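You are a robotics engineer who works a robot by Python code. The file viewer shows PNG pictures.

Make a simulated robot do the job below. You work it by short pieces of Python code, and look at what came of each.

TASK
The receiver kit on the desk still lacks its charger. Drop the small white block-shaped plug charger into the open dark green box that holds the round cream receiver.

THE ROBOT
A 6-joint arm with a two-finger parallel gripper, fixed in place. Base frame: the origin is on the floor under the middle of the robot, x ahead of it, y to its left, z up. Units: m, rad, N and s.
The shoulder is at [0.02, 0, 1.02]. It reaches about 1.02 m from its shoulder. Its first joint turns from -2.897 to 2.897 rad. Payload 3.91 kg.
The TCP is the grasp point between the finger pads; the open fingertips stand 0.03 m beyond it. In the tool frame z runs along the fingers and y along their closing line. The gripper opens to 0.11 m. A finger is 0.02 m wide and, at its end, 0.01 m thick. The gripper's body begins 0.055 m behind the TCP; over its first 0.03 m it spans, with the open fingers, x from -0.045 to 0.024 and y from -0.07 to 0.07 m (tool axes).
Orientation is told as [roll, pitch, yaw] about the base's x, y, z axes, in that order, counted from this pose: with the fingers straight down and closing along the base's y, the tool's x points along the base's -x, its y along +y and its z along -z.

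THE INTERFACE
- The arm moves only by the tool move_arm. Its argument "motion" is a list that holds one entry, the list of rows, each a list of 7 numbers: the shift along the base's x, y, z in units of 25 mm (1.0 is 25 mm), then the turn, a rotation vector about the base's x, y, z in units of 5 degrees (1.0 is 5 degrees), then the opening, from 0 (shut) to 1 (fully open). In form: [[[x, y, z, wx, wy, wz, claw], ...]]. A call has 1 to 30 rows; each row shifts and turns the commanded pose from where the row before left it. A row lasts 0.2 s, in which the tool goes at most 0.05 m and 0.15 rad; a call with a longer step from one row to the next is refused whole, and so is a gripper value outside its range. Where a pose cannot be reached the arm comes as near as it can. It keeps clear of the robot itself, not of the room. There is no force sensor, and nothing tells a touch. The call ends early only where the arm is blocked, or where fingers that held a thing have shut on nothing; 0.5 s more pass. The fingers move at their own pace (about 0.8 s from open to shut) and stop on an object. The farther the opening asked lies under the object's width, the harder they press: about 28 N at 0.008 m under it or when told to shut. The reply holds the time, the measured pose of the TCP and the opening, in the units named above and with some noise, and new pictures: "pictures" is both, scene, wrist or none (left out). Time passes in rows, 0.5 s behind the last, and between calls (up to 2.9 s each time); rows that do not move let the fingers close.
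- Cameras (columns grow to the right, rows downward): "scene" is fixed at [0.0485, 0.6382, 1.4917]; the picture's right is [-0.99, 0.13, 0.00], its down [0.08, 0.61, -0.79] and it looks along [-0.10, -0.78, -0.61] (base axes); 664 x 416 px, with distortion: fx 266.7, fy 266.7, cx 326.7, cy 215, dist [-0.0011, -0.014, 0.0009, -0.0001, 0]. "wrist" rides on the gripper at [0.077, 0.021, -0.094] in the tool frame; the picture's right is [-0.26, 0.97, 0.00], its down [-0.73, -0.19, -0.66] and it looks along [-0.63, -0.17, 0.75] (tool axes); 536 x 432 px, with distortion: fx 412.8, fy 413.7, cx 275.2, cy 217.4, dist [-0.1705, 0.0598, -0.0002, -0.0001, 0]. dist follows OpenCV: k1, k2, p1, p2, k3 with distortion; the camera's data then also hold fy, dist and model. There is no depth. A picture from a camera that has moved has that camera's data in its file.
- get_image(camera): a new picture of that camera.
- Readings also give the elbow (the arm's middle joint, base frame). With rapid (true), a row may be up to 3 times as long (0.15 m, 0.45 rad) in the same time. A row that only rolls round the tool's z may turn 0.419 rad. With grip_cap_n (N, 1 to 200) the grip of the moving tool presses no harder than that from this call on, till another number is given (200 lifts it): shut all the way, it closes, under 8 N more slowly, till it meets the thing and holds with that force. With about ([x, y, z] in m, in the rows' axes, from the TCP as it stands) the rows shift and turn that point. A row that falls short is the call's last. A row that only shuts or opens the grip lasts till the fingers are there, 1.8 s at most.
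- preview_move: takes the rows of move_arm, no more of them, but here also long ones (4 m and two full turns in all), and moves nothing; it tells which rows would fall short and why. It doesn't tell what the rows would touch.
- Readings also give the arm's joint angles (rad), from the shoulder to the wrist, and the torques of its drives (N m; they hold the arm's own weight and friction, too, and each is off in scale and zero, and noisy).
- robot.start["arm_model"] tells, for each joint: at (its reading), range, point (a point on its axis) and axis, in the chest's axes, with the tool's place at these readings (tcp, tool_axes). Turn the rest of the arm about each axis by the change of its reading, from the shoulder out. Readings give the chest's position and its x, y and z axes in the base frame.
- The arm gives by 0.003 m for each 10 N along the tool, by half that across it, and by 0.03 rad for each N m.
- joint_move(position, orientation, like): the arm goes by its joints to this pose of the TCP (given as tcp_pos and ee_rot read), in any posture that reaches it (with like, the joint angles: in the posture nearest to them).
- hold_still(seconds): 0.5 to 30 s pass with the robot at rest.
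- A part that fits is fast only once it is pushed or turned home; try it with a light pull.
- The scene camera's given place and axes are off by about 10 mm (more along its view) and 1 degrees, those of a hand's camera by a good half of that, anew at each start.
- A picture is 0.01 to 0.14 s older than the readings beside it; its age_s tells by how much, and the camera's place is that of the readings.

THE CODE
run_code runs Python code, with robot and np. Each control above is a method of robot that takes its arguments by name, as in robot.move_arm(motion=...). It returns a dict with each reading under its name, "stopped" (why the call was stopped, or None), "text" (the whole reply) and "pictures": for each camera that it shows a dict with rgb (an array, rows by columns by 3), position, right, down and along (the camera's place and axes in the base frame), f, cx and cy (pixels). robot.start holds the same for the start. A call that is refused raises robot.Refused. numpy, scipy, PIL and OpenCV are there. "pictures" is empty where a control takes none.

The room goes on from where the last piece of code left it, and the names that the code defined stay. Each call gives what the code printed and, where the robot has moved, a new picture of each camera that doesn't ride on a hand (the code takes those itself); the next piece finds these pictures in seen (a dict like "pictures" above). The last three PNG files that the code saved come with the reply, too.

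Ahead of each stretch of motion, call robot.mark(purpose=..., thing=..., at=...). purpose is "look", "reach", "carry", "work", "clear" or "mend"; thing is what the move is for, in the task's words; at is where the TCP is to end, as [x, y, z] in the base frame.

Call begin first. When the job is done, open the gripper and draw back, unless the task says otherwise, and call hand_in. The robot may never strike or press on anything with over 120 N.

Request:
begin()

```text
The code runs in /workdir/runs/start0.
time_s: 0.0
tcp_pos: [0.4336, 0.0457, 1.0167]
ee_rot: [-0.001, -0.002, -0.001]
width: 0.11
joint angles: [-0.112, 0.253, 0.0, 1.798, -0.002, 1.087, 0.112]
joint torques: [-0.03, -18.01, -0.11, -8.79, -0.01, 0.04, -0.06]
elbow: [0.0927, 0.0064, 1.4333]
chest position: [0.0006, 0.0006, 1.0194]
chest axes: [[1.0, 0.0, 0.0], [0.0, 1.0, 0.0], [0.0, 0.0, 1.0]]
at 0 s; pictures: scene
```

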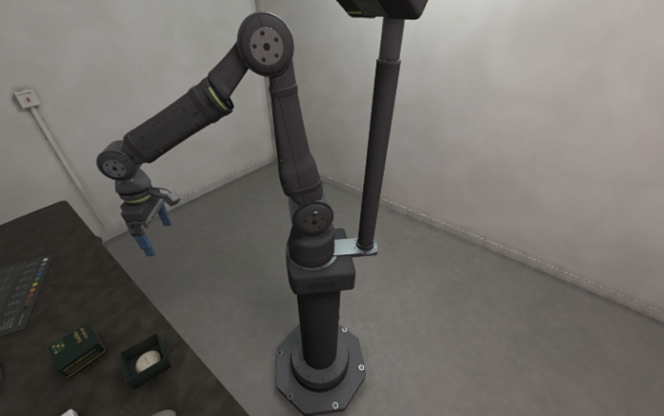

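```python
from PIL import Image
print(robot.start.keys())
print(robot.start['arm_model'])
s=robot.get_image(camera='scene'); w=robot.get_image(camera='wrist')
print(s['text']); print(w['text'])
S=s['pictures']['scene']; W=w['pictures']['wrist']
print({k:v for k,v in S.items() if k!='rgb'}); print({k:v for k,v in W.items() if k!='rgb'})
Image.fromarray(S['rgb'][190:416,0:280]).resize((1120,904),Image.BICUBIC).save('s.png')
Image.fromarray(W['rgb']).resize((1072,864),Image.BICUBIC).save('w.png')
```

```text
dict_keys(['stopped', 'text', 'time_s', 'tcp_pos', 'ee_rot', 'width', 'joint angles', 'joint torques', 'elbow', 'chest position', 'chest axes', 'pictures', 'arm_model'])
{'at': [-0.11153, 0.25272, 0.0, 1.79856, -0.00105, 1.08786, 0.1117], 'range': [[-2.86234, 2.86234], [-1.46608, 2.05949], [0.0, 0.0], [0.03491, 2.6529], [-2.86234, 2.86234], [-2.00713, 2.00713], [-3.00197, 3.00197]], 'point': [[0.02, 0.0, -0.17], [0.02, 0.0, 0.0], [0.0513, 0.0035, 0.122], [0.0955, 0.0085, 0.4142], [0.1945, 0.0196, 0.3284], [0.4342, 0.0464, 0.2027], [0.4344, 0.0464, 0.1327]], 'axis': [[0.0, 0.0, -1.0], [-0.1113, 0.9938, 0.0], [0.0, 0.0, 0.0], [-0.1113, 0.9938, 0.0], [0.8813, 0.0987, -0.4622], [-0.1118, 0.9937, -0.0009], [0.0026, -0.0006, -1.0]], 'slides': [False, False, False, False, False, False, False], 'tcp': [0.4348, 0.0463, -0.0023], 'tool_axes': [[-1.0, -0.0003, -0.0026], [-0.0003, 1.0, -0.0006], [0.0026, -0.0006, -1.0]]}
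taken
taken
{'position': array([0.0485, 0.6382, 1.4917]), 'right': array([-0.9919,  0.1269,  0.    ]), 'down': array([ 0.0779,  0.6086, -0.7896]), 'along': array([-0.1002, -0.7832, -0.6136]), 'f': 266.7, 'cx': 326.7, 'cy': 215.0, 'fy': 266.7, 'dist': array([-0.0011, -0.014 ,  0.0009, -0.0001,  0.    ]), 'model': 'radial', 'age_s': 0.108}
{'position': array([0.3552, 0.0662, 1.1122]), 'right': array([ 2.568e-01,  9.665e-01, -7.000e-04]), 'down': array([ 0.7288, -0.1932,  0.6568]), 'along': array([ 0.6346, -0.1692, -0.7541]), 'f': 412.8, 'cx': 275.2, 'cy': 217.4, 'fy': 413.7, 'dist': array([-1.705e-01,  5.980e-02, -2.000e-04, -1.000e-04,  0.000e+00]), 'model': 'radial', 'age_s': 0.043}
at 0 s; pictures: s.png, w.png
```

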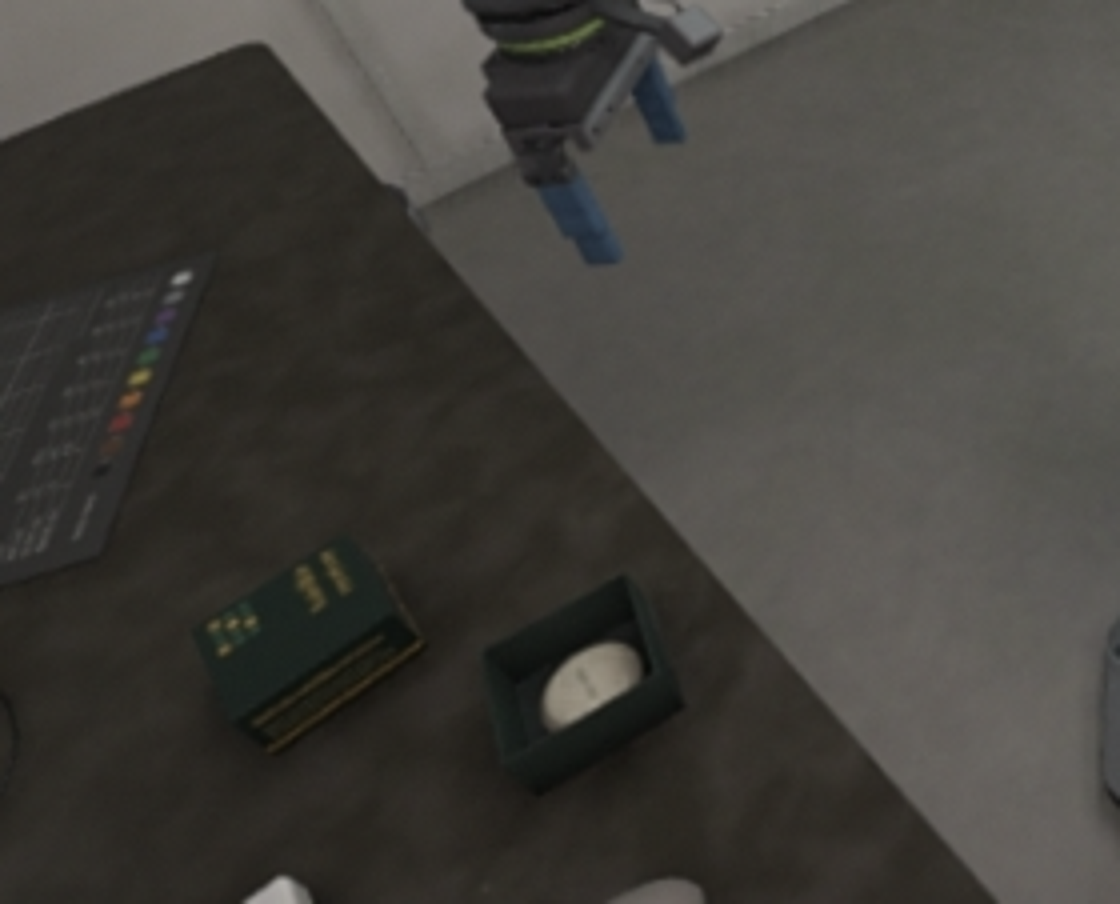

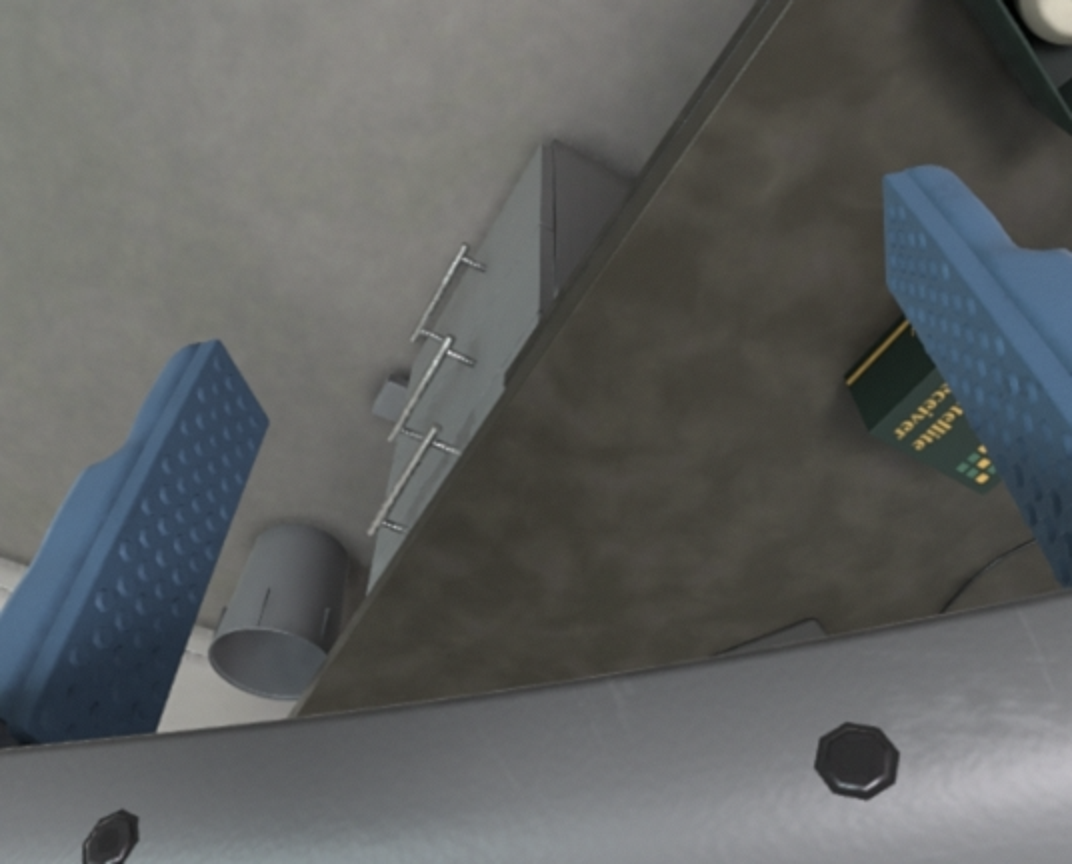

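```python
import cv2
from scipy.spatial.transform import Rotation as Rot
def ray(P,u,v):
    K=np.array([[P['f'],0,P['cx']],[0,P.get('fy',P['f']),P['cy']],[0,0,1.]])
    x,y=cv2.undistortPointsIter(np.array([[[u,v]]],float),K,np.array(P['dist'],float),None,None,(3,100,1e-9))[0,0]
    d=x*np.array(P['right'])+y*np.array(P['down'])+np.array(P['along'])
    return np.array(P['position']),d/np.linalg.norm(d)
def onz(P,u,v,z):
    o,d=ray(P,u,v); return o+d*(z-o[2])/d[2]
def tri(*obs):
    A=np.zeros((3,3));b=np.zeros(3);rs=[]
    for P,u,v in obs:
        o,d=ray(P,u,v);M=np.eye(3)-np.outer(d,d);A+=M;b+=M@o;rs.append((M,o))
    p=np.linalg.solve(A,b); return p,[np.linalg.norm(M@(p-o)) for M,o in rs]
def proj(P,p):
    p=np.atleast_2d(p)-P['position']
    q=np.stack([p@P['right'],p@P['down'],p@P['along']],1)
    K=np.array([[P['f'],0,P['cx']],[0,P.get('fy',P['f']),P['cy']],[0,0,1.]])
    return cv2.projectPoints(q,np.zeros(3),np.zeros(3),K,np.array(P['dist'],float))[0][:,0]
np.set_printoptions(precision=4,suppress=True)
sz=lambda u,v:((u+.5)/4-.5,(v+.5)/4-.5+190)
wz=lambda u,v:((u+.5)/2-.5,(v+.5)/2-.5)
print(tri((S,*sz(342,537)),(W,*wz(870,432))))
print(tri((S,*sz(192,630)),(W,*wz(984,493))))
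for z in (0.72,0.75,0.78):
    print(z,'white',onz(S,*sz(280,890),z),'grey',onz(S,*sz(660,890),z),'box bottom',onz(S,*sz(537,795),z),onz(S,*sz(684,706),z),'lid',onz(S,*sz(270,752),z),onz(S,*sz(426,645),z))
    print(' edge',onz(S,*sz(430,240),z),onz(S,*sz(998,900),z),onz(W,*wz(792,0),z),onz(W,*wz(305,712),z))
Image.fromarray(np.clip(S['rgb'][310:416,30:200].astype(float)*1.8,0,255).astype(np.uint8)).resize((1360,848),Image.BICUBIC).save('s.png')
```

```text
(array([0.6712, 0.1577, 0.7919]), [np.float64(0.004054174458548167), np.float64(0.004054174458547982)])
(array([0.7321, 0.2229, 0.7969]), [np.float64(0.0043655159023242894), np.float64(0.004365515902324091)])
0.72 white [0.6509 0.3564 0.72  ] grey [0.4126 0.3775 0.72  ] box bottom [0.51  0.314 0.72 ] [0.4317 0.267  0.72  ] lid [0.7041 0.2693 0.72  ] [0.6316 0.2027 0.72  ]
 edge [ 0.8376 -0.2335  0.72  ] [0.2072 0.4063 0.72  ] [0.4624 0.1498 0.72  ] [ 0.9569 -0.3316  0.72  ]
0.75 white [0.6274 0.3673 0.75  ] grey [0.3985 0.3877 0.75  ] box bottom [0.492  0.3266 0.75  ] [0.4168 0.2815 0.75  ] lid [0.6786 0.2837 0.75  ] [0.6089 0.2196 0.75  ]
 edge [ 0.8069 -0.1997  0.75  ] [0.2011 0.4154 0.75  ] [0.4542 0.1434 0.75  ] [ 0.9109 -0.3012  0.75  ]
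0.78 white [0.604  0.3783 0.78  ] grey [0.3843 0.3978 0.78  ] box bottom [0.4741 0.3392 0.78  ] [0.4019 0.2959 0.78  ] lid [0.6531 0.298  0.78  ] [0.5862 0.2366 0.78  ]
 edge [ 0.7763 -0.1658  0.78  ] [0.1949 0.4244 0.78  ] [0.446 0.137 0.78 ] [ 0.8649 -0.2708  0.78  ]
at 0 s; pictures: s.png
```

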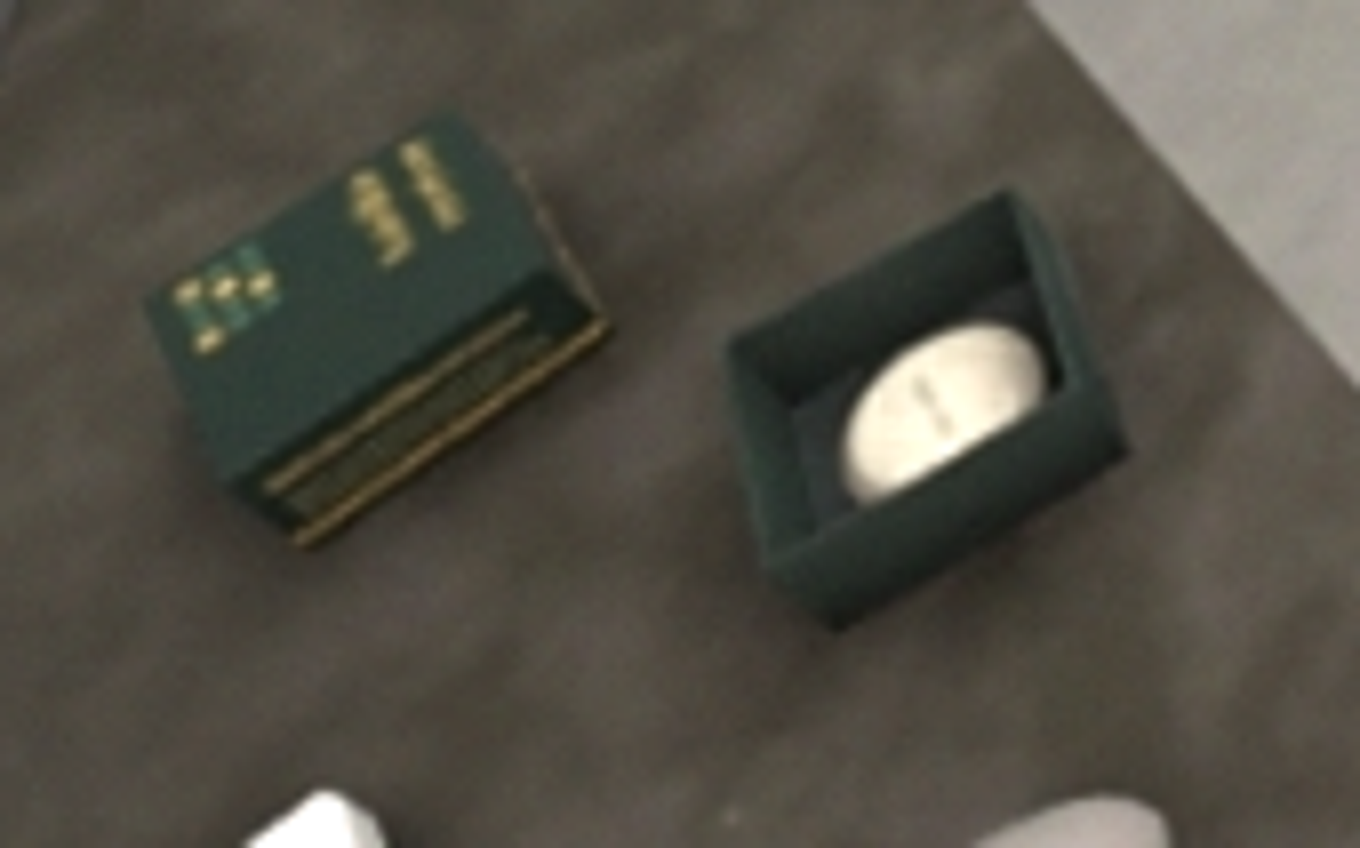

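```python
R0=np.diag([-1.,1,-1])
cur={'p':np.array(robot.start['tcp_pos'],float),'R':Rot.identity(),'g':1.0}
def rows_to(p,R=None,g=None,n=None,v=0.035,w=0.11,ease=True):
    p=np.array(p,float); R=cur['R'] if R is None else R; g=cur['g'] if g is None else g
    dp=p-cur['p']; rv=(R*cur['R'].inv()).as_rotvec()
    if n is None: n=max(2,int(np.ceil(1.25*max(np.linalg.norm(dp)/v,np.linalg.norm(rv)/w))))
    t=np.linspace(0,1,n+1); s=(0.35*t+0.65*(3*t**2-2*t**3)) if ease else t
    rows=[[*(dp*(s[i+1]-s[i])/0.025),*(np.degrees(rv)*(s[i+1]-s[i])/5),float(cur['g']+(g-cur['g'])*t[i+1])] for i in range(n)]
    cur.update(p=p,R=R,g=g)
    return [[float(x) for x in r] for r in rows]
def yaw(d): return Rot.from_euler('z',d,degrees=True)
def show(P,name,k=2,box=None,gain=1):
    a=P['rgb'] if box is None else P['rgb'][box[1]:box[3],box[0]:box[2]]
    a=np.clip(a.astype(float)*gain,0,255).astype(np.uint8)
    Image.fromarray(a).resize((a.shape[1]*k,a.shape[0]*k),Image.BICUBIC).save(name)
tgt=[0.465,0.21,0.99]
robot.mark(purpose='reach',thing='small white plug charger',at=tgt)
r=robot.move_arm(motion=[rows_to(tgt,yaw(40))],pictures='both')
print(r['text'])
W1=r['pictures']['wrist'];S1=r['pictures']['scene']
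show(W1,'w.png')
```

```text
time_s: 2.1
tcp_pos: [0.4665, 0.2108, 0.9892]
ee_rot: [0.001, -0.004, 0.701]
width: 0.11
joint angles: [-0.442, 0.45, 0.0, 1.616, 0.003, 1.072, -0.26]
joint torques: [0.1, -25.22, -0.57, -7.95, 0.0, 0.06, -0.07]
elbow: [0.1599, 0.0655, 1.4117]
joints allow a turn about the tool's z of: [3.142, -2.618]
chest position: [0.0006, 0.0006, 1.0194]
chest axes: [[1.0, 0.0, 0.0], [0.0, 1.0, 0.0], [0.0, 0.0, 1.0]]
at 2 s; pictures: scene, w.png
```

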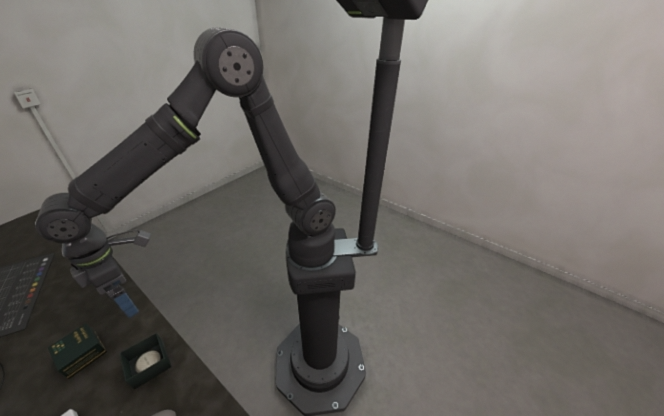

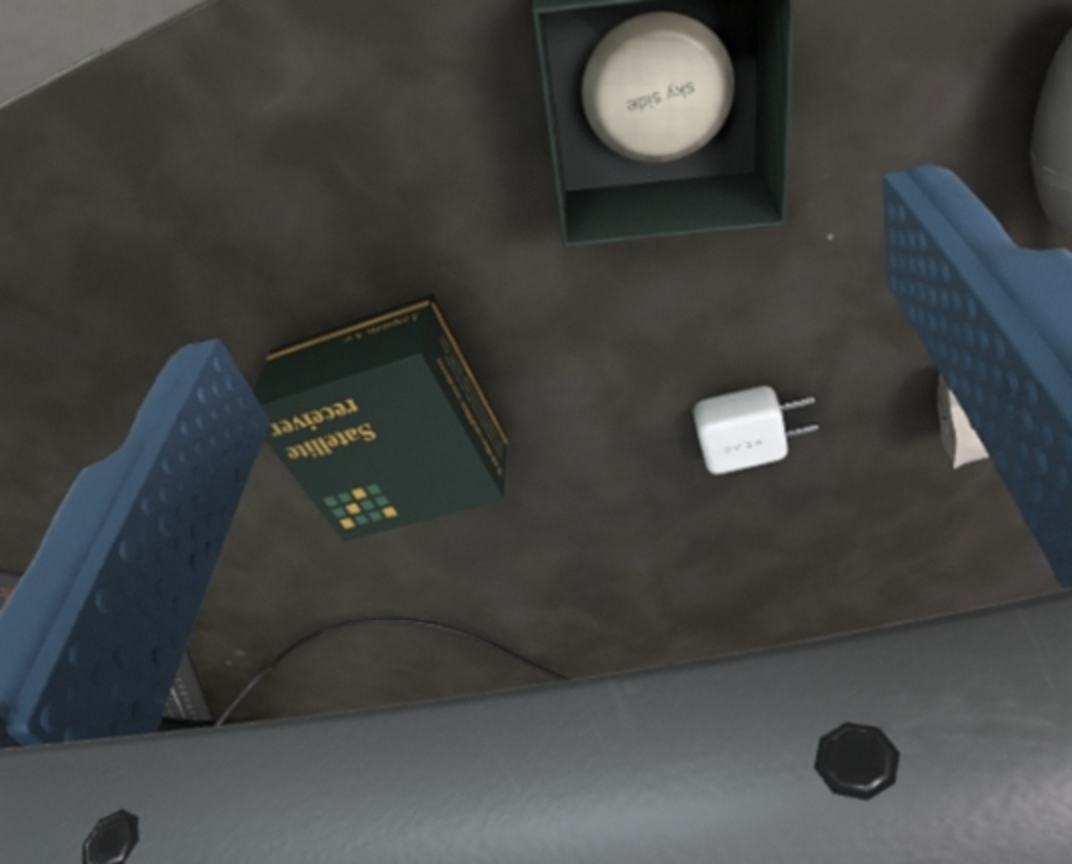

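```python
def avg(cam,n=6):
    ps=[robot.get_image(camera=cam)['pictures'][cam] for _ in range(n)]
    P=dict(ps[0]); P['rgb']=np.mean([p['rgb'] for p in ps],0).astype(np.uint8)
    for k in ('position','right','down','along'): P[k]=np.mean([p[k] for p in ps],0)
    return P
W1=avg('wrist'); S1=avg('scene')
print({k:v for k,v in W1.items() if k!='rgb'})
show(W1,'a.png',10,(330,175,430,255))
show(W1,'b.png',7,(250,0,410,135),gain=2)
show(W1,'c.png',6,(115,135,270,280),gain=1.8)
```

```text
{'position': array([0.3911, 0.1775, 1.0839]), 'right': array([-0.4267,  0.9044,  0.0036]), 'down': array([0.6815, 0.3189, 0.6587]), 'along': array([ 0.5945,  0.2835, -0.7524]), 'f': 412.8, 'cx': 275.2, 'cy': 217.4, 'fy': 413.7, 'dist': array([-0.1705,  0.0598, -0.0002, -0.0001,  0.    ]), 'model': 'radial', 'age_s': 0.038}
at 2 s; pictures: a.png, b.png, c.png
```

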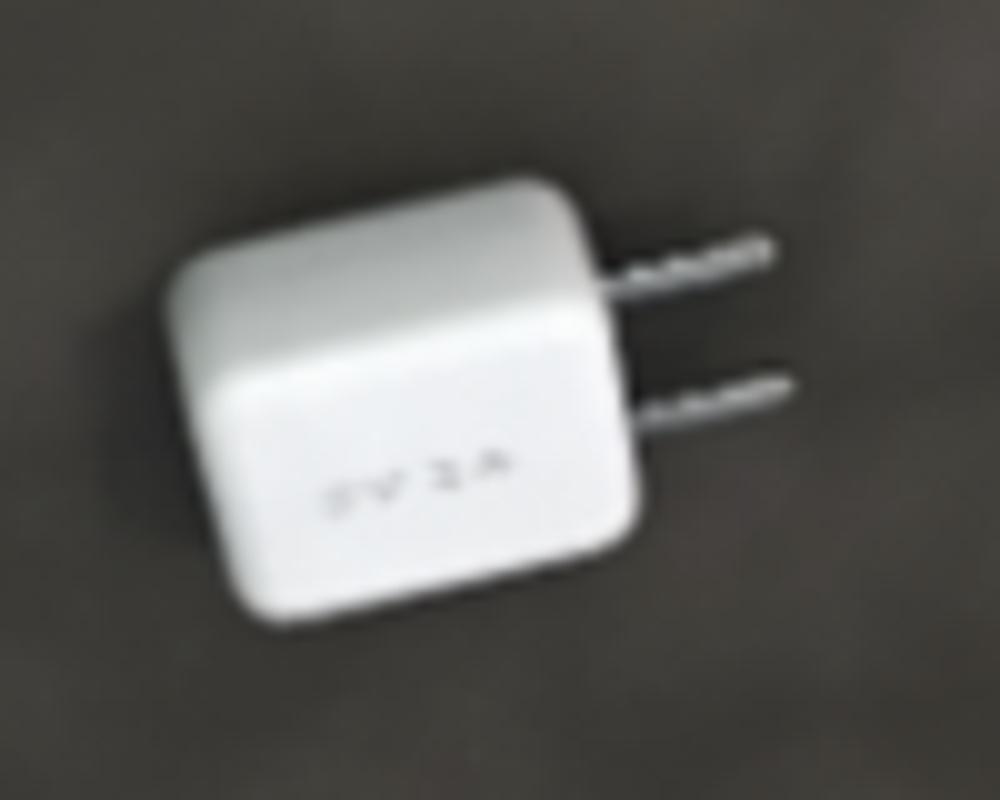

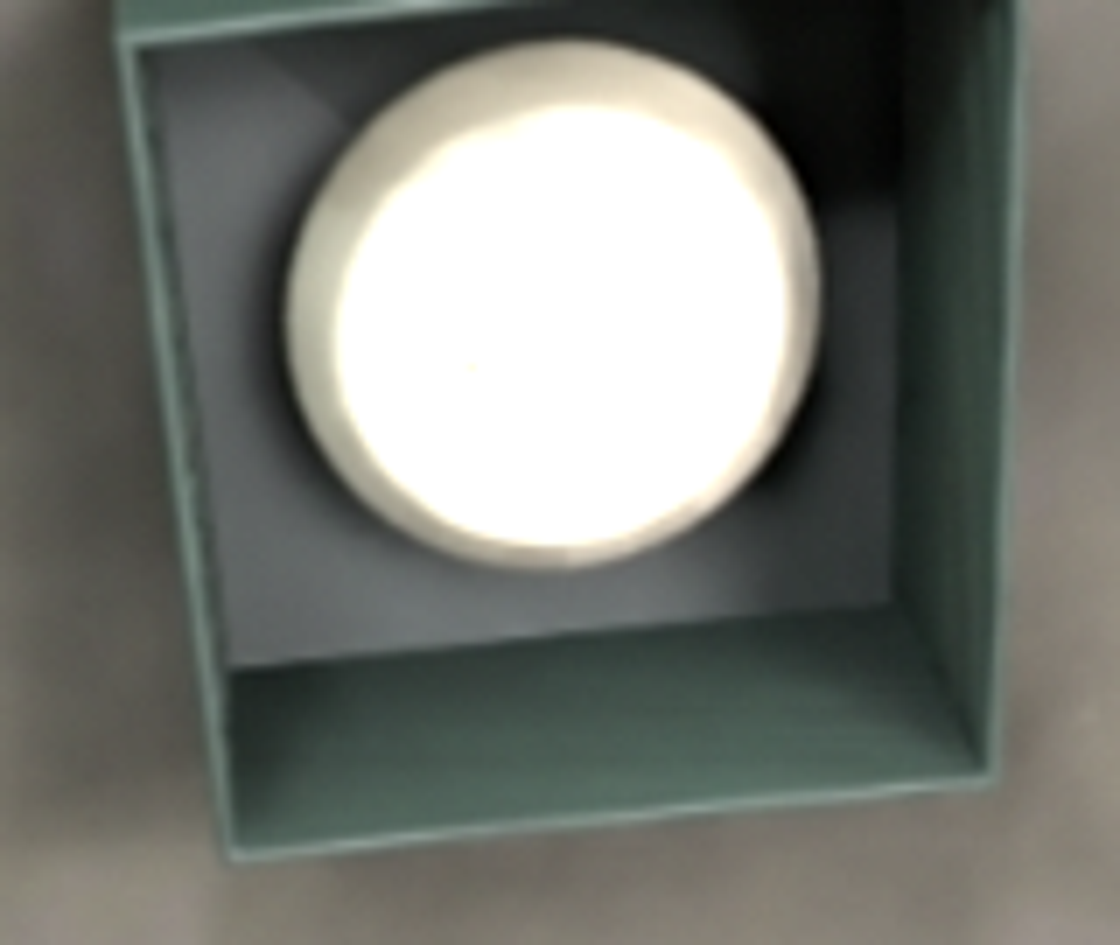

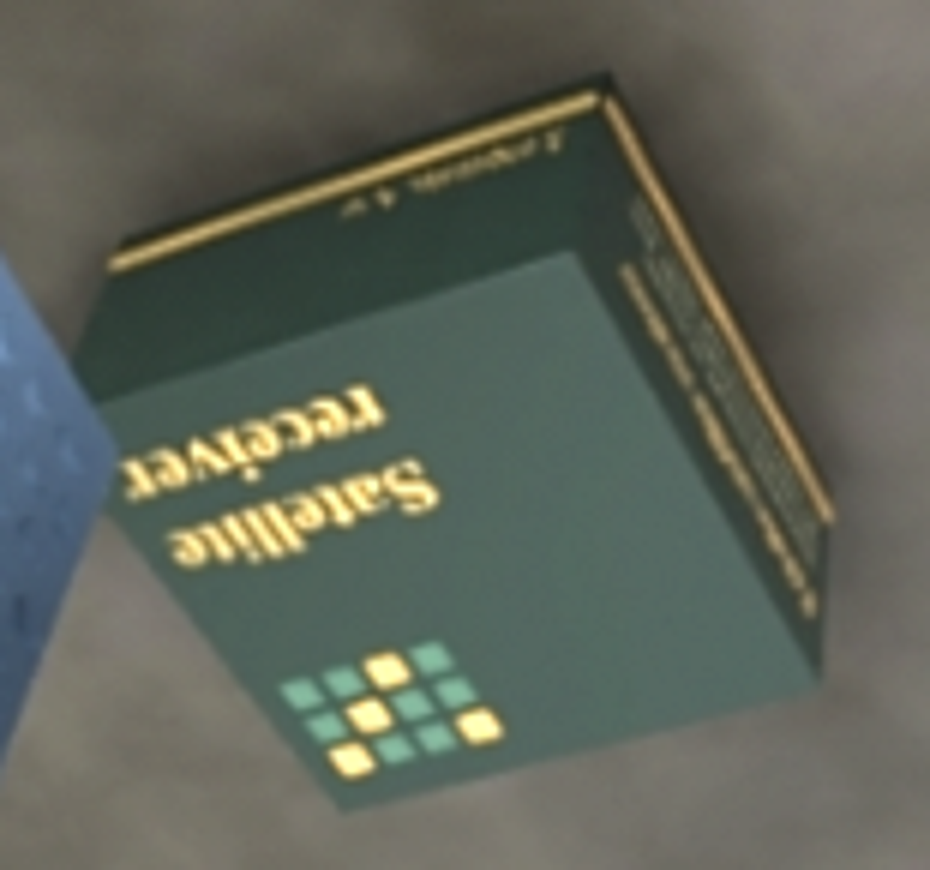

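```python
from scipy.optimize import least_squares
Z=lambda k,x0,y0:(lambda u,v:((u+.5)/k-.5+x0,(v+.5)/k-.5+y0))
s8=Z(8,30,310); l6=Z(6,115,135); b7=Z(7,250,0); c10=Z(10,330,175)
views={'S':(S,'s'),'W0':(W,'w'),'W1':(W1,'w')}
obs=[]
def add(v,f,**k):
    for n,uv in k.items(): obs.append((v,n,f(*uv)))
add('S',s8,A=(447,112),B=(143,300),C=(225,485),D=(549,268),Cb=(305,552),Db=(613,329),d1=(187,292),d2=(228,288),d3=(262,285),d4=(208,340),E=(1008,190),F=(727,342),G=(770,568),sp=(732,817))
add('W1',l6,B=(343,812),C=(820,682),D=(572,250),Db=(608,72),Cb=(835,510),d1=(350,760),d2=(368,716),d3=(386,670),d4=(480,725),Ag=(110,266))
add('W1',b7,E=(126,40),F=(232,856),G=(990,779)); add('W1',wz,sp=(830,237))
add('W0',wz,A=(870,432),B=(984,493),d1=(982,478),d2=(984,463),Ag=(848,383))
def corr(P,x):
    M=np.stack([P['right'],P['down'],P['along']],1); u,_,vt=np.linalg.svd(M); M=u@vt
    M2=M@Rot.from_rotvec(x[3:6]).as_matrix(); Q=dict(P)
    Q.update(position=P['position']+M@x[:3],right=M2[:,0],down=M2[:,1],along=M2[:,2]); return Q
def bundle(same=(('Cb','Db','sp'),('A','B','C','D','d1','d2','d3','d4'),('E','F','G')),vert=(('C','Cb'),('D','Db')),extra=None):
    names=sorted({o[1] for o in obs})
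    x0=np.concatenate([np.zeros(12)]+[tri(*[(views[v][0],*uv) for v,m,uv in obs if m==n])[0] for n in names])
    def f(x):
        pts=dict(zip(names,x[12:].reshape(-1,3)))
        C={v:corr(P,x[:6] if k=='s' else x[6:12]) for v,(P,k) in views.items()}
        r=[x[:3]/0.008,x[3:6]/0.012,x[6:9]/0.004,x[9:12]/0.007]
        for v,n,uv in obs: r.append((proj(C[v],pts[n])[0]-uv)/0.7)
        for g in same:
            z=np.array([pts[n][2] for n in g]); r.append((z-z.mean())/0.0005)
        for a,b in vert: r.append((pts[a]-pts[b])[:2]/0.0005)
        if extra: r.append(extra(x,C,pts))
        return np.concatenate(r)
    o=least_squares(f,x0); x=o.x
    cov=np.linalg.inv(o.jac.T@o.jac); sd=np.sqrt(np.diag(cov))
    print('cost',o.cost,'cams',x[:12])
    pts=dict(zip(names,x[12:].reshape(-1,3)))
    for i,n in enumerate(names): print(n,pts[n],sd[12+3*i:15+3*i])
    return x,pts
x,pts=bundle()
# fingertips in tool frame
Rt=Rot.from_euler('xyz',robot.start['ee_rot']).as_matrix()@R0
T=dict(W); T.update(position=Rt.T@(W['position']-robot.start['tcp_pos']),right=Rt.T@W['right'],down=Rt.T@W['down'],along=Rt.T@W['along'])
print(T['position'],T['right'],T['down'],T['along'])
for TT in (T,corr(T,x[6:12])):
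  for uv,y in (((218,340),-.055),((269,421),-.055),((884,177),.055),((887,283),.055)):
    o,d=ray(TT,*wz(*uv)); print(o+d*(y-o[1])/d[1])
Wc=corr(W1,x[6:12]); zd=pts['sp'][2]
for h in (0.02,0.025,0.03):
    print(h,[onz(Wc,*c10(*uv),zd+h) for uv in ((195,385),(600,288),(648,535),(255,635))])
print([onz(Wc,*c10(*uv),zd) for uv in ((160,268),(560,165))])
```

```text
cost 8.589455452338681 cams [-0.0004 -0.0052  0.0038  0.0061 -0.0016 -0.0127  0.003   0.003   0.0032
 -0.0004 -0.0024  0.0064]
A [0.6648 0.1559 0.7991] [0.0061 0.0029 0.0061]
Ag [0.6636 0.1552 0.7589] [0.0068 0.0028 0.0072]
B [0.7295 0.2209 0.7993] [0.007  0.0032 0.0061]
C [0.6659 0.2846 0.799 ] [0.0061 0.0032 0.0061]
Cb [0.6661 0.285  0.754 ] [0.0061 0.0032 0.0066]
D [0.5995 0.2188 0.7993] [0.0051 0.0026 0.0061]
Db [0.5993 0.2187 0.7537] [0.0051 0.0026 0.0066]
E [0.4545 0.2067 0.8009] [0.0032 0.0021 0.0061]
F [0.5274 0.2522 0.801 ] [0.0042 0.0026 0.006 ]
G [0.4836 0.3227 0.8009] [0.0037 0.0031 0.006 ]
d1 [0.7163 0.2186 0.7992] [0.0068 0.0031 0.0061]
d2 [0.7042 0.2184 0.7993] [0.0067 0.0031 0.0061]
d3 [0.6924 0.2181 0.7993] [0.0065 0.003  0.0061]
d4 [0.6985 0.2362 0.7992] [0.0066 0.0031 0.0061]
sp [0.4952 0.3705 0.7536] [0.004  0.0035 0.0066]
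[ 0.0782  0.0203 -0.0957] [-0.2558  0.9668  0.0002] [-0.7303 -0.1931 -0.6551] [-0.6333 -0.1678  0.7555]
[ 0.0176 -0.055   0.0191]
[-0.0016 -0.055   0.0196]
[0.0207 0.055  0.0152]
[0.0027 0.055  0.0148]
[ 0.0116 -0.055   0.0223]
[-0.0079 -0.055   0.0225]
[0.0182 0.055  0.0102]
[0.0008 0.055  0.0101]
0.02 [array([0.6034, 0.3625, 0.7736]), array([0.5758, 0.3927, 0.7736]), array([0.6011, 0.4168, 0.7736]), array([0.6304, 0.3867, 0.7736])]
0.025 [array([0.6001, 0.3596, 0.7786]), array([0.5729, 0.3893, 0.7786]), array([0.5977, 0.413 , 0.7786]), array([0.6266, 0.3834, 0.7786])]
0.03 [array([0.5967, 0.3567, 0.7836]), array([0.5699, 0.3859, 0.7836]), array([0.5944, 0.4092, 0.7836]), array([0.6228, 0.3801, 0.7836])]
[array([0.6048, 0.3625, 0.7536]), array([0.5759, 0.393 , 0.7536])]
at 2 s; pictures: none, as the robot has not moved
```

```python
tgt=[0.602,0.389,0.845]
save=dict(cur)
rows=rows_to(tgt,yaw(133),g=0.62,w=0.135)
print(len(rows),np.abs(np.array(rows)).max(0))
print(robot.preview_move(motion=[rows])['text'])
robot.mark(purpose='reach',thing='small white plug charger',at=tgt)
r=robot.move_arm(motion=[rows])
print(r['text']); r2=r
W2=avg('wrist'); S2=avg('scene')
show(W2,'w.png')
```

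```text
16 [0.4521 0.5907 0.4785 0.     0.     1.5344 0.9762]
every row is in reach
time_s: 5.8
tcp_pos: [0.6036, 0.3878, 0.8451]
ee_rot: [0.0, -0.001, 2.319]
width: 0.0683
joint angles: [-0.588, 1.065, 0.0, 0.951, 0.002, 1.126, -1.733]
joint torques: [-0.84, -42.03, -0.24, -8.59, -0.17, -0.03, -0.01]
elbow: [0.3143, 0.1967, 1.2487]
joints allow a turn about the tool's z of: [4.712, -1.222]
chest position: [0.0006, 0.0006, 1.0194]
chest axes: [[1.0, 0.0, 0.0], [0.0, 1.0, 0.0], [0.0, 0.0, 1.0]]
at 6 s; pictures: scene, w.png
```

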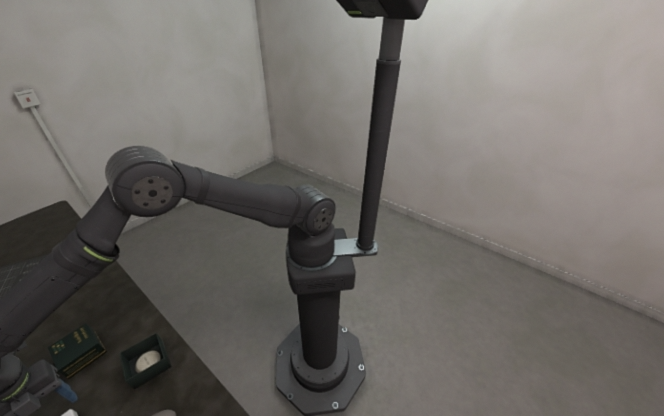

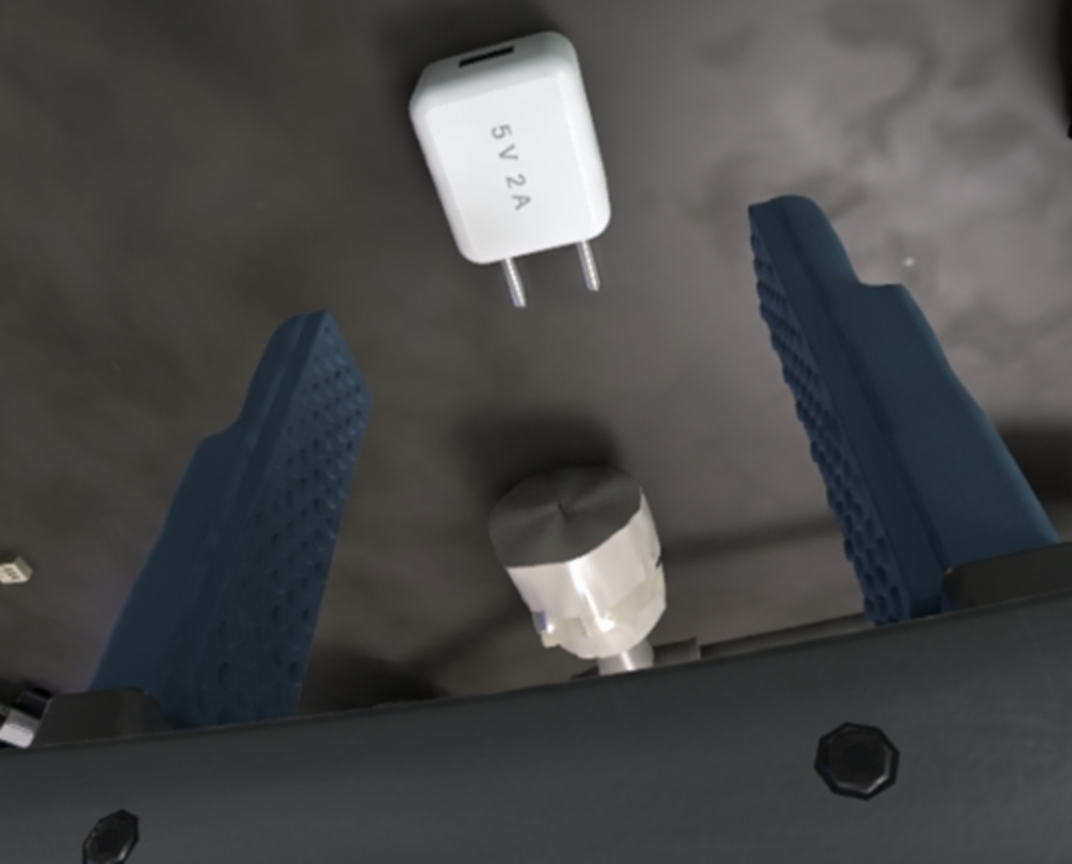

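```python
views['W2']=(W2,'w')
add('W2',wz,sp=(908,262),t5=(501,132),tA=(522,202),p1=(519,304),p2=(593,289))
add('W1',c10,t5=(338,500),tA=(495,463),p1=(790,384),p2=(770,248))
fing=[(-1,0.11,(218,340),(269,421)),(1,0.11,(884,177),(887,283)),(-1,0.0683,(326,310),(372,403)),(1,0.0683,(750,207),(756,305))]
x,pts=bundle(same=(('Cb','Db','sp'),('A','B','C','D','d1','d2','d3','d4'),('E','F','G'),('t5','tA'),('p1','p2')))
for TT in (T,corr(T,x[6:12])):
    for sgn in (-1,1):
        for k in (2,3):
            oo=[]
            for f_ in fing:
                if f_[0]==sgn:
                    Q=dict(TT);Q['position']=TT['position']-np.array([0,sgn*f_[1]/2,0]);oo.append((Q,*wz(*f_[k])))
            print(sgn,k,tri(*oo))
show(W2,'a.png',6,(185,5,325,165))
```

```text
cost 9.86517878768349 cams [ 0.0014 -0.0052 -0.0006  0.0033 -0.0013 -0.0095  0.0009  0.0044  0.0053
 -0.0002 -0.0042  0.0102]
A [0.6718 0.1537 0.7938] [0.002  0.0013 0.004 ]
Ag [0.6706 0.153  0.7528] [0.0038 0.0014 0.0052]
B [0.7378 0.2194 0.794 ] [0.0022 0.0016 0.004 ]
C [0.6734 0.2844 0.7938] [0.0017 0.0014 0.004 ]
Cb [0.6736 0.2848 0.7482] [0.0016 0.0014 0.0041]
D [0.6058 0.2179 0.7941] [0.0014 0.0011 0.004 ]
Db [0.6056 0.2178 0.7479] [0.0014 0.0011 0.0041]
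E [0.4584 0.2062 0.7961] [0.0013 0.0008 0.0042]
F [0.5325 0.2521 0.7961] [0.0015 0.001  0.0042]
G [0.4885 0.3237 0.7961] [0.0012 0.0011 0.0042]
d1 [0.7244 0.2171 0.794 ] [0.0021 0.0015 0.004 ]
d2 [0.7121 0.217  0.794 ] [0.002  0.0015 0.004 ]
d3 [0.7001 0.2168 0.794 ] [0.0021 0.0015 0.004 ]
d4 [0.7065 0.2352 0.794 ] [0.0021 0.0015 0.004 ]
p1 [0.5895 0.4259 0.7601] [0.001  0.0012 0.0043]
p2 [0.5751 0.4133 0.7602] [0.001  0.0011 0.0043]
sp [0.5004 0.3723 0.7478] [0.0009 0.0007 0.0041]
t5 [0.6143 0.3829 0.7728] [0.001  0.0013 0.0043]
tA [0.6035 0.395  0.7727] [0.001  0.0013 0.0043]
-1 2 (array([0.0177, 0.    , 0.0192]), [np.float64(0.00015145536589776537), np.float64(0.00015145536589776556)])
-1 3 (array([-0.0021, -0.0002,  0.0196]), [np.float64(0.00045117763845536175), np.float64(0.00045117763845536077)])
1 2 (array([0.0179, 0.0016, 0.0204]), [np.float64(0.00012922373996360884), np.float64(0.00012922373996360835)])
1 3 (array([ 0.0033, -0.0001,  0.0146]), [np.float64(0.0003796220174865003), np.float64(0.0003796220174864934)])
-1 2 (array([ 0.0115, -0.0011,  0.0204]), [np.float64(3.8500883764373905e-05), np.float64(3.850088376436846e-05)])
-1 3 (array([-0.0082, -0.0014,  0.0206]), [np.float64(0.0005598025062856119), np.float64(0.0005598025062856157)])
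1 2 (array([0.0107, 0.0005, 0.0214]), [np.float64(1.6348564139321266e-05), np.float64(1.6348564139322608e-05)])
1 3 (array([-0.0039, -0.0014,  0.0156]), [np.float64(0.0004896109227593198), np.float64(0.0004896109227593219)])
at 6 s; pictures: a.png
```

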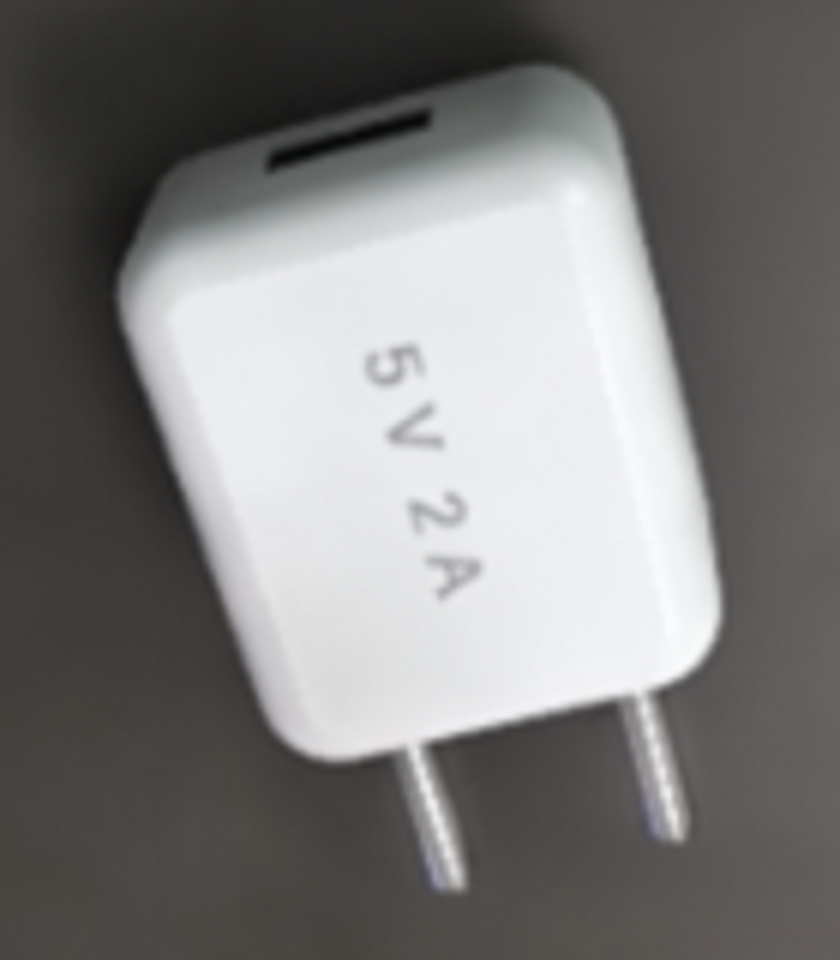

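```python
Wc1=corr(W1,x[6:12]);Wc2=corr(W2,x[6:12]);Sc=corr(S1,x[:6]);Tc=corr(T,x[6:12])
a6=Z(6,185,5)
cs=np.array([onz(Wc2,*a6(*uv),0.7728) for uv in ((168,305),(562,192),(675,650),(318,737))]);print(cs,cs.mean(0))
for a,b in (((122,310),(268,718)),((620,130),(720,600))):
    pa,pb=onz(Wc2,*a6(*a),0.768),onz(Wc2,*a6(*b),0.768); d=pb-pa
    print(pa,pb,np.degrees(np.arctan2(d[1],d[0])), ((pa+pb)/2-cs.mean(0))[:2]@[np.cos(np.radians(41.5)),np.sin(np.radians(41.5))])
# box
for z in (0.75,0.755,0.76,0.765): print(z,onz(Wc1,*b7(892,602),z),onz(Wc1,*b7(226,668),z))
print('text',tri((Wc1,*wz(661,96)),(Sc,*s8(932,405))))
bc=(pts['E']+pts['G'])/2; print('box centre',bc,np.linalg.norm(pts['E']-pts['F']),np.linalg.norm(pts['G']-pts['F']))
d=pts['F']-pts['E'];print(np.degrees(np.arctan2(d[1],d[0])));d=pts['G']-pts['F'];print(np.degrees(np.arctan2(d[1],d[0])))
for z in (0.765,0.77,0.775,0.78):
    q=np.array([onz(Wc1,*b7(*uv),z) for uv in ((285,320),(820,285),(565,38),(545,572))]);print(z,q.mean(0),np.linalg.norm(q[0]-q[1]),np.linalg.norm(q[2]-q[3]),onz(Wc1,*wz(661,96),z))
# finger profile (near face x=+0.01)
for uv in ((750,207),(785,196),(815,205),(860,283),(903,286),(1058,540)):
    o,d=ray(Tc,*wz(*uv)); p=o+d*(0.011-o[0])/d[0]; print(uv,p-[0,0.0683/2,0])
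show(W1,'b.png',7,(250,0,410,135),gain=1.2)
show(S1,'c.png',14,(112,326,180,394),gain=1.5)
```

```text
[[0.6298 0.3858 0.7728]
 [0.6096 0.367  0.7728]
 [0.5868 0.3929 0.7728]
 [0.607  0.4114 0.7728]] [0.6083 0.3893 0.7728]
[0.6324 0.3894 0.768 ] [0.6103 0.4142 0.768 ] 131.62495658310587 0.018064995722520766
[0.6074 0.3628 0.768 ] [0.5844 0.3897 0.768 ] 130.51755507243925 -0.017885463437435557
0.75 [0.4885 0.322  0.75  ] [0.5313 0.2518 0.75  ]
0.755 [0.4871 0.3198 0.755 ] [0.5293 0.2508 0.755 ]
0.76 [0.4857 0.3177 0.76  ] [0.5272 0.2497 0.76  ]
0.765 [0.4844 0.3156 0.765 ] [0.5252 0.2486 0.765 ]
text (array([0.4732, 0.2649, 0.7687]), [np.float64(0.0004813577318581221), np.float64(0.000481357731858344)])
box centre [0.4734 0.265  0.7961] 0.08717760914468836 0.08409608847781805
31.73692693358125
121.61323866760493
0.765 [0.4713 0.2631 0.765 ] 0.058852550910342756 0.059811944155466715 [0.4736 0.2657 0.765 ]
0.77 [0.4702 0.2618 0.77  ] 0.05792665057775395 0.05887095012666588 [0.4724 0.2643 0.77  ]
0.775 [0.469  0.2605 0.775 ] 0.0570007502451651 0.05792995609786498 [0.4712 0.263  0.775 ]
0.78 [0.4678 0.2592 0.78  ] 0.05607484991257629 0.05698896206906416 [0.47   0.2617 0.78  ]
(750, 207) [0.011  0.0004 0.0208]
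(785, 196) [0.011  0.0061 0.0218]
(815, 205) [0.011  0.0095 0.0169]
(860, 283) [ 0.011   0.0094 -0.0056]
(903, 286) [ 0.011   0.0141 -0.0082]
(1058, 540) [ 0.011   0.0142 -0.0502]
at 6 s; pictures: b.png, c.png
```

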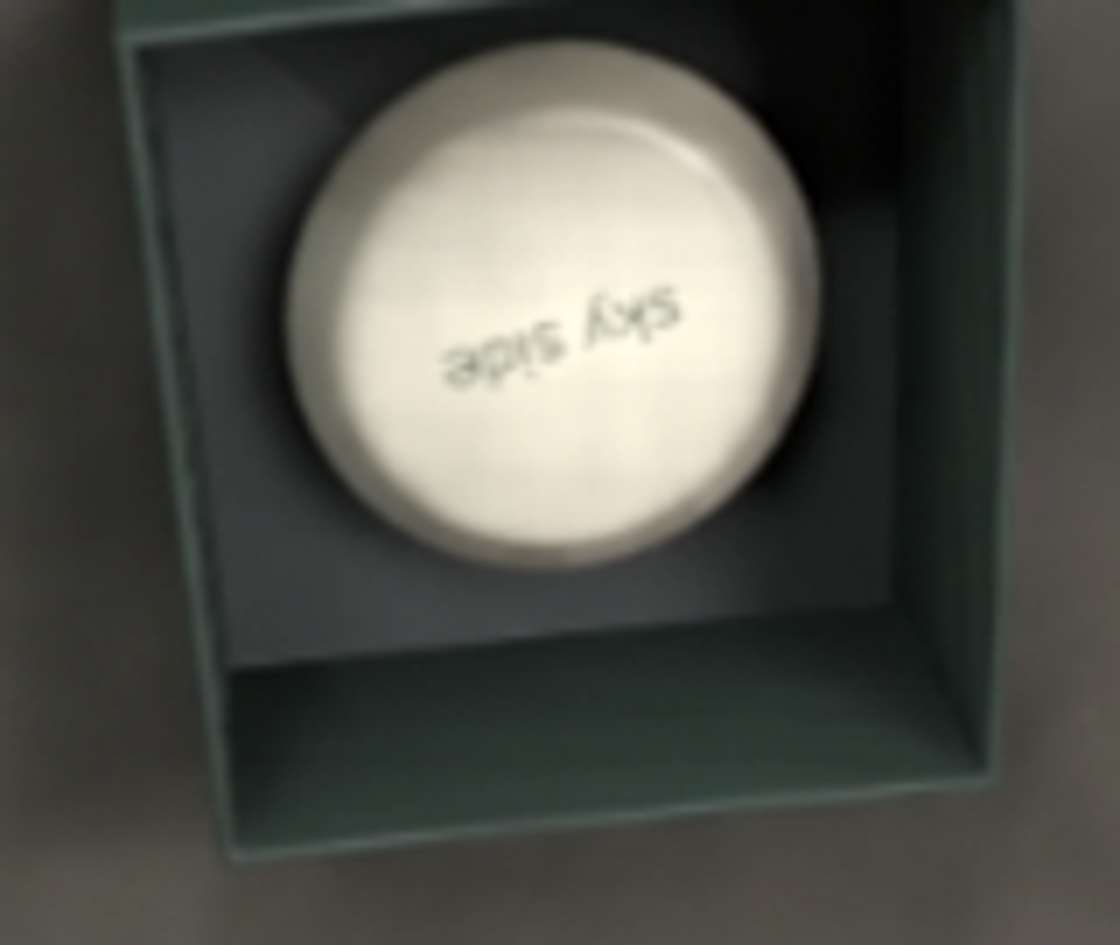

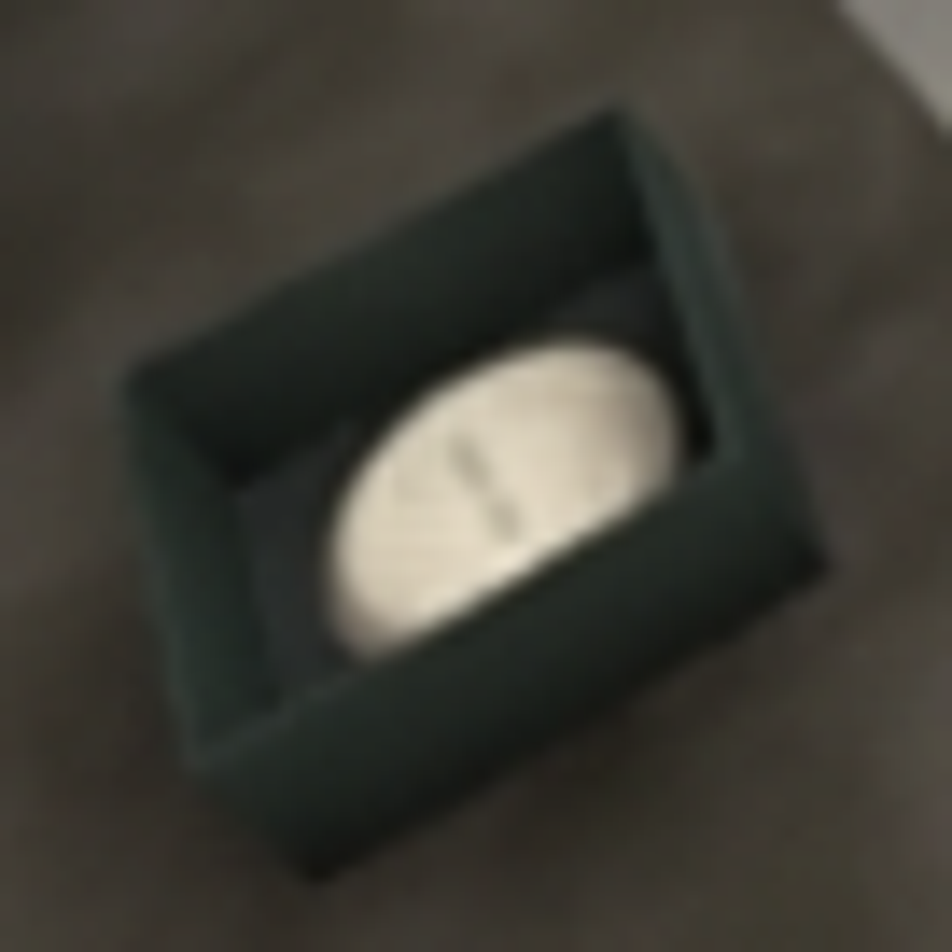

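```python
cur['p']=np.array(r2['tcp_pos'],float)
tgt=[0.6085,0.3892,0.776]
robot.mark(purpose='reach',thing='small white plug charger',at=tgt)
rows=rows_to(tgt,yaw(131.4),g=0.5,n=5)
rows+=[[0,0,0,0,0,0,0.0]]
r=robot.move_arm(motion=[rows],grip_cap_n=20)
print(r['text']); r3=r
W3=avg('wrist'); show(W3,'w.png')
```

```text
time_s: 8.3
tcp_pos: [0.6085, 0.3906, 0.7772]
ee_rot: [0.006, 0.0, 2.297]
width: 0.0351
joint angles: [-0.586, 1.178, 0.0, 0.916, 0.002, 1.051, -1.712]
joint torques: [-0.24, -44.28, -0.04, -8.36, -0.12, 0.04, -0.07]
elbow: [0.3336, 0.2088, 1.2071]
joints allow a turn about the tool's z of: [4.712, -1.222]
chest position: [0.0006, 0.0006, 1.0194]
chest axes: [[1.0, 0.0, 0.0], [0.0, 1.0, 0.0], [0.0, 0.0, 1.0]]
at 8 s; pictures: scene, w.png
```

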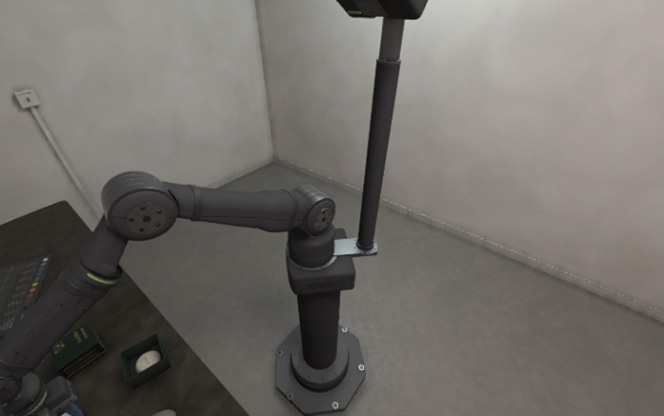

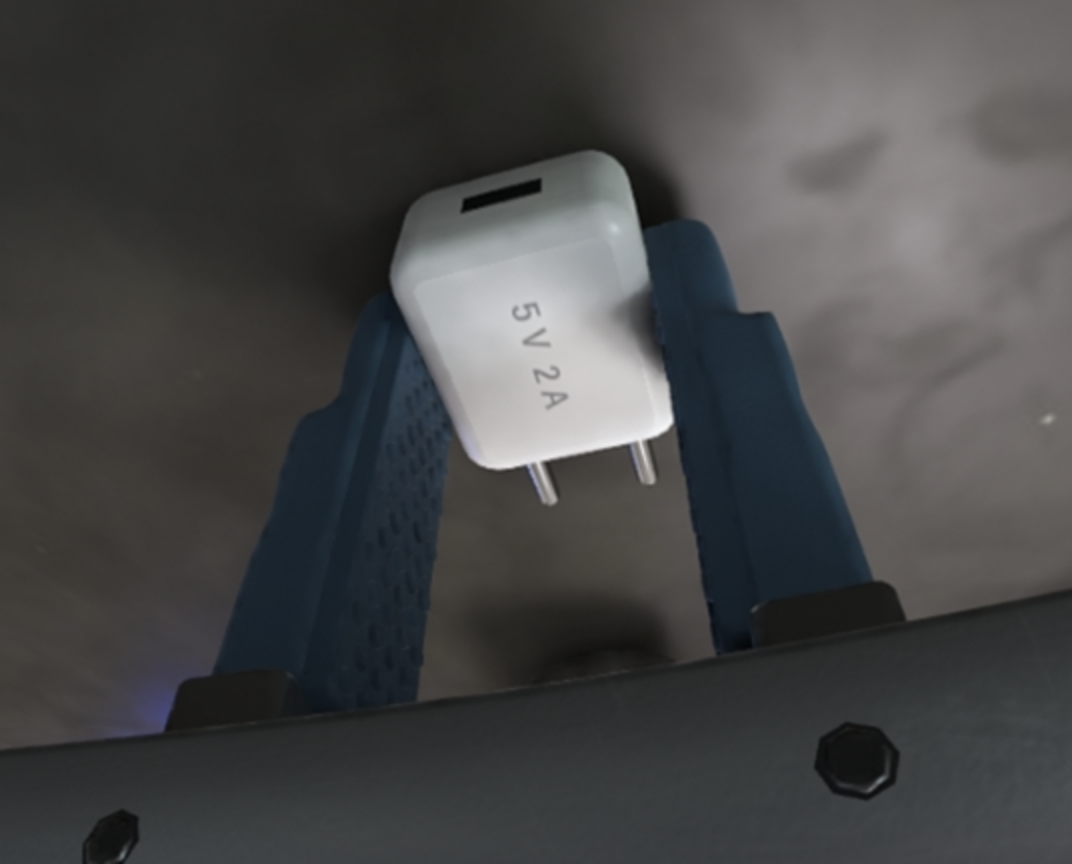

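```python
def rows_bez(ctrl,R=None,g=None,n=10):
    P=np.array([cur['p']]+[np.array(c,float) for c in ctrl]); R=cur['R'] if R is None else R; g=cur['g'] if g is None else g
    rv=(R*cur['R'].inv()).as_rotvec(); t=np.linspace(0,1,n+1); s=0.4*t+0.6*(3*t**2-2*t**3)
    def B(u):
        Q=P.copy()
        while len(Q)>1: Q=Q[:-1]*(1-u)+Q[1:]*u
        return Q[0]
    X=np.array([B(u) for u in s])
    rows=[[float(v) for v in (*((X[i+1]-X[i])/0.025),*(np.degrees(rv)*(s[i+1]-s[i])/5),cur['g']+(g-cur['g'])*t[i+1])] for i in range(n)]
    cur.update(p=P[-1],R=R,g=g); return rows,X
cur['g']=0.0
tgt=[0.4776,0.2582,0.855]
rows,X=rows_bez([[0.6085,0.3892,0.87],[0.52,0.30,0.885],tgt],yaw(121.7),n=10)
print(X)
robot.mark(purpose='carry',thing='small white plug charger',at=tgt)
r=robot.move_arm(motion=[rows]); print(r['text']); r4=r
W4=avg('wrist'); S4=avg('scene'); show(W4,'w.png',gain=1.3); show(S4,'s.png',6,(50,270,220,416),gain=1.6)
```

```text
[[0.6085 0.3892 0.776 ]
 [0.6077 0.3884 0.7913]
 [0.6035 0.3842 0.8114]
 [0.5941 0.3747 0.8322]
 [0.5788 0.3593 0.8498]
 [0.559  0.3394 0.862 ]
 [0.537  0.3174 0.8681]
 [0.5159 0.2962 0.8685]
 [0.4981 0.2785 0.865 ]
 [0.4852 0.2658 0.8597]
 [0.4776 0.2582 0.855 ]]
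time_s: 10.8
tcp_pos: [0.477, 0.2597, 0.8557]
ee_rot: [0.005, 0.0, 2.125]
width: 0.035
joint angles: [-0.518, 0.721, 0.0, 1.602, 0.0, 0.824, -1.607]
joint torques: [0.37, -31.53, 0.12, -6.82, -0.14, 0.09, -0.02]
elbow: [0.2399, 0.1263, 1.355]
joints allow a turn about the tool's z of: [4.538, -1.396]
chest position: [0.0006, 0.0005, 1.0194]
chest axes: [[1.0, 0.0, 0.0], [0.0, 1.0, 0.0001], [0.0, -0.0001, 1.0]]
at 11 s; pictures: scene, w.png, s.png
```

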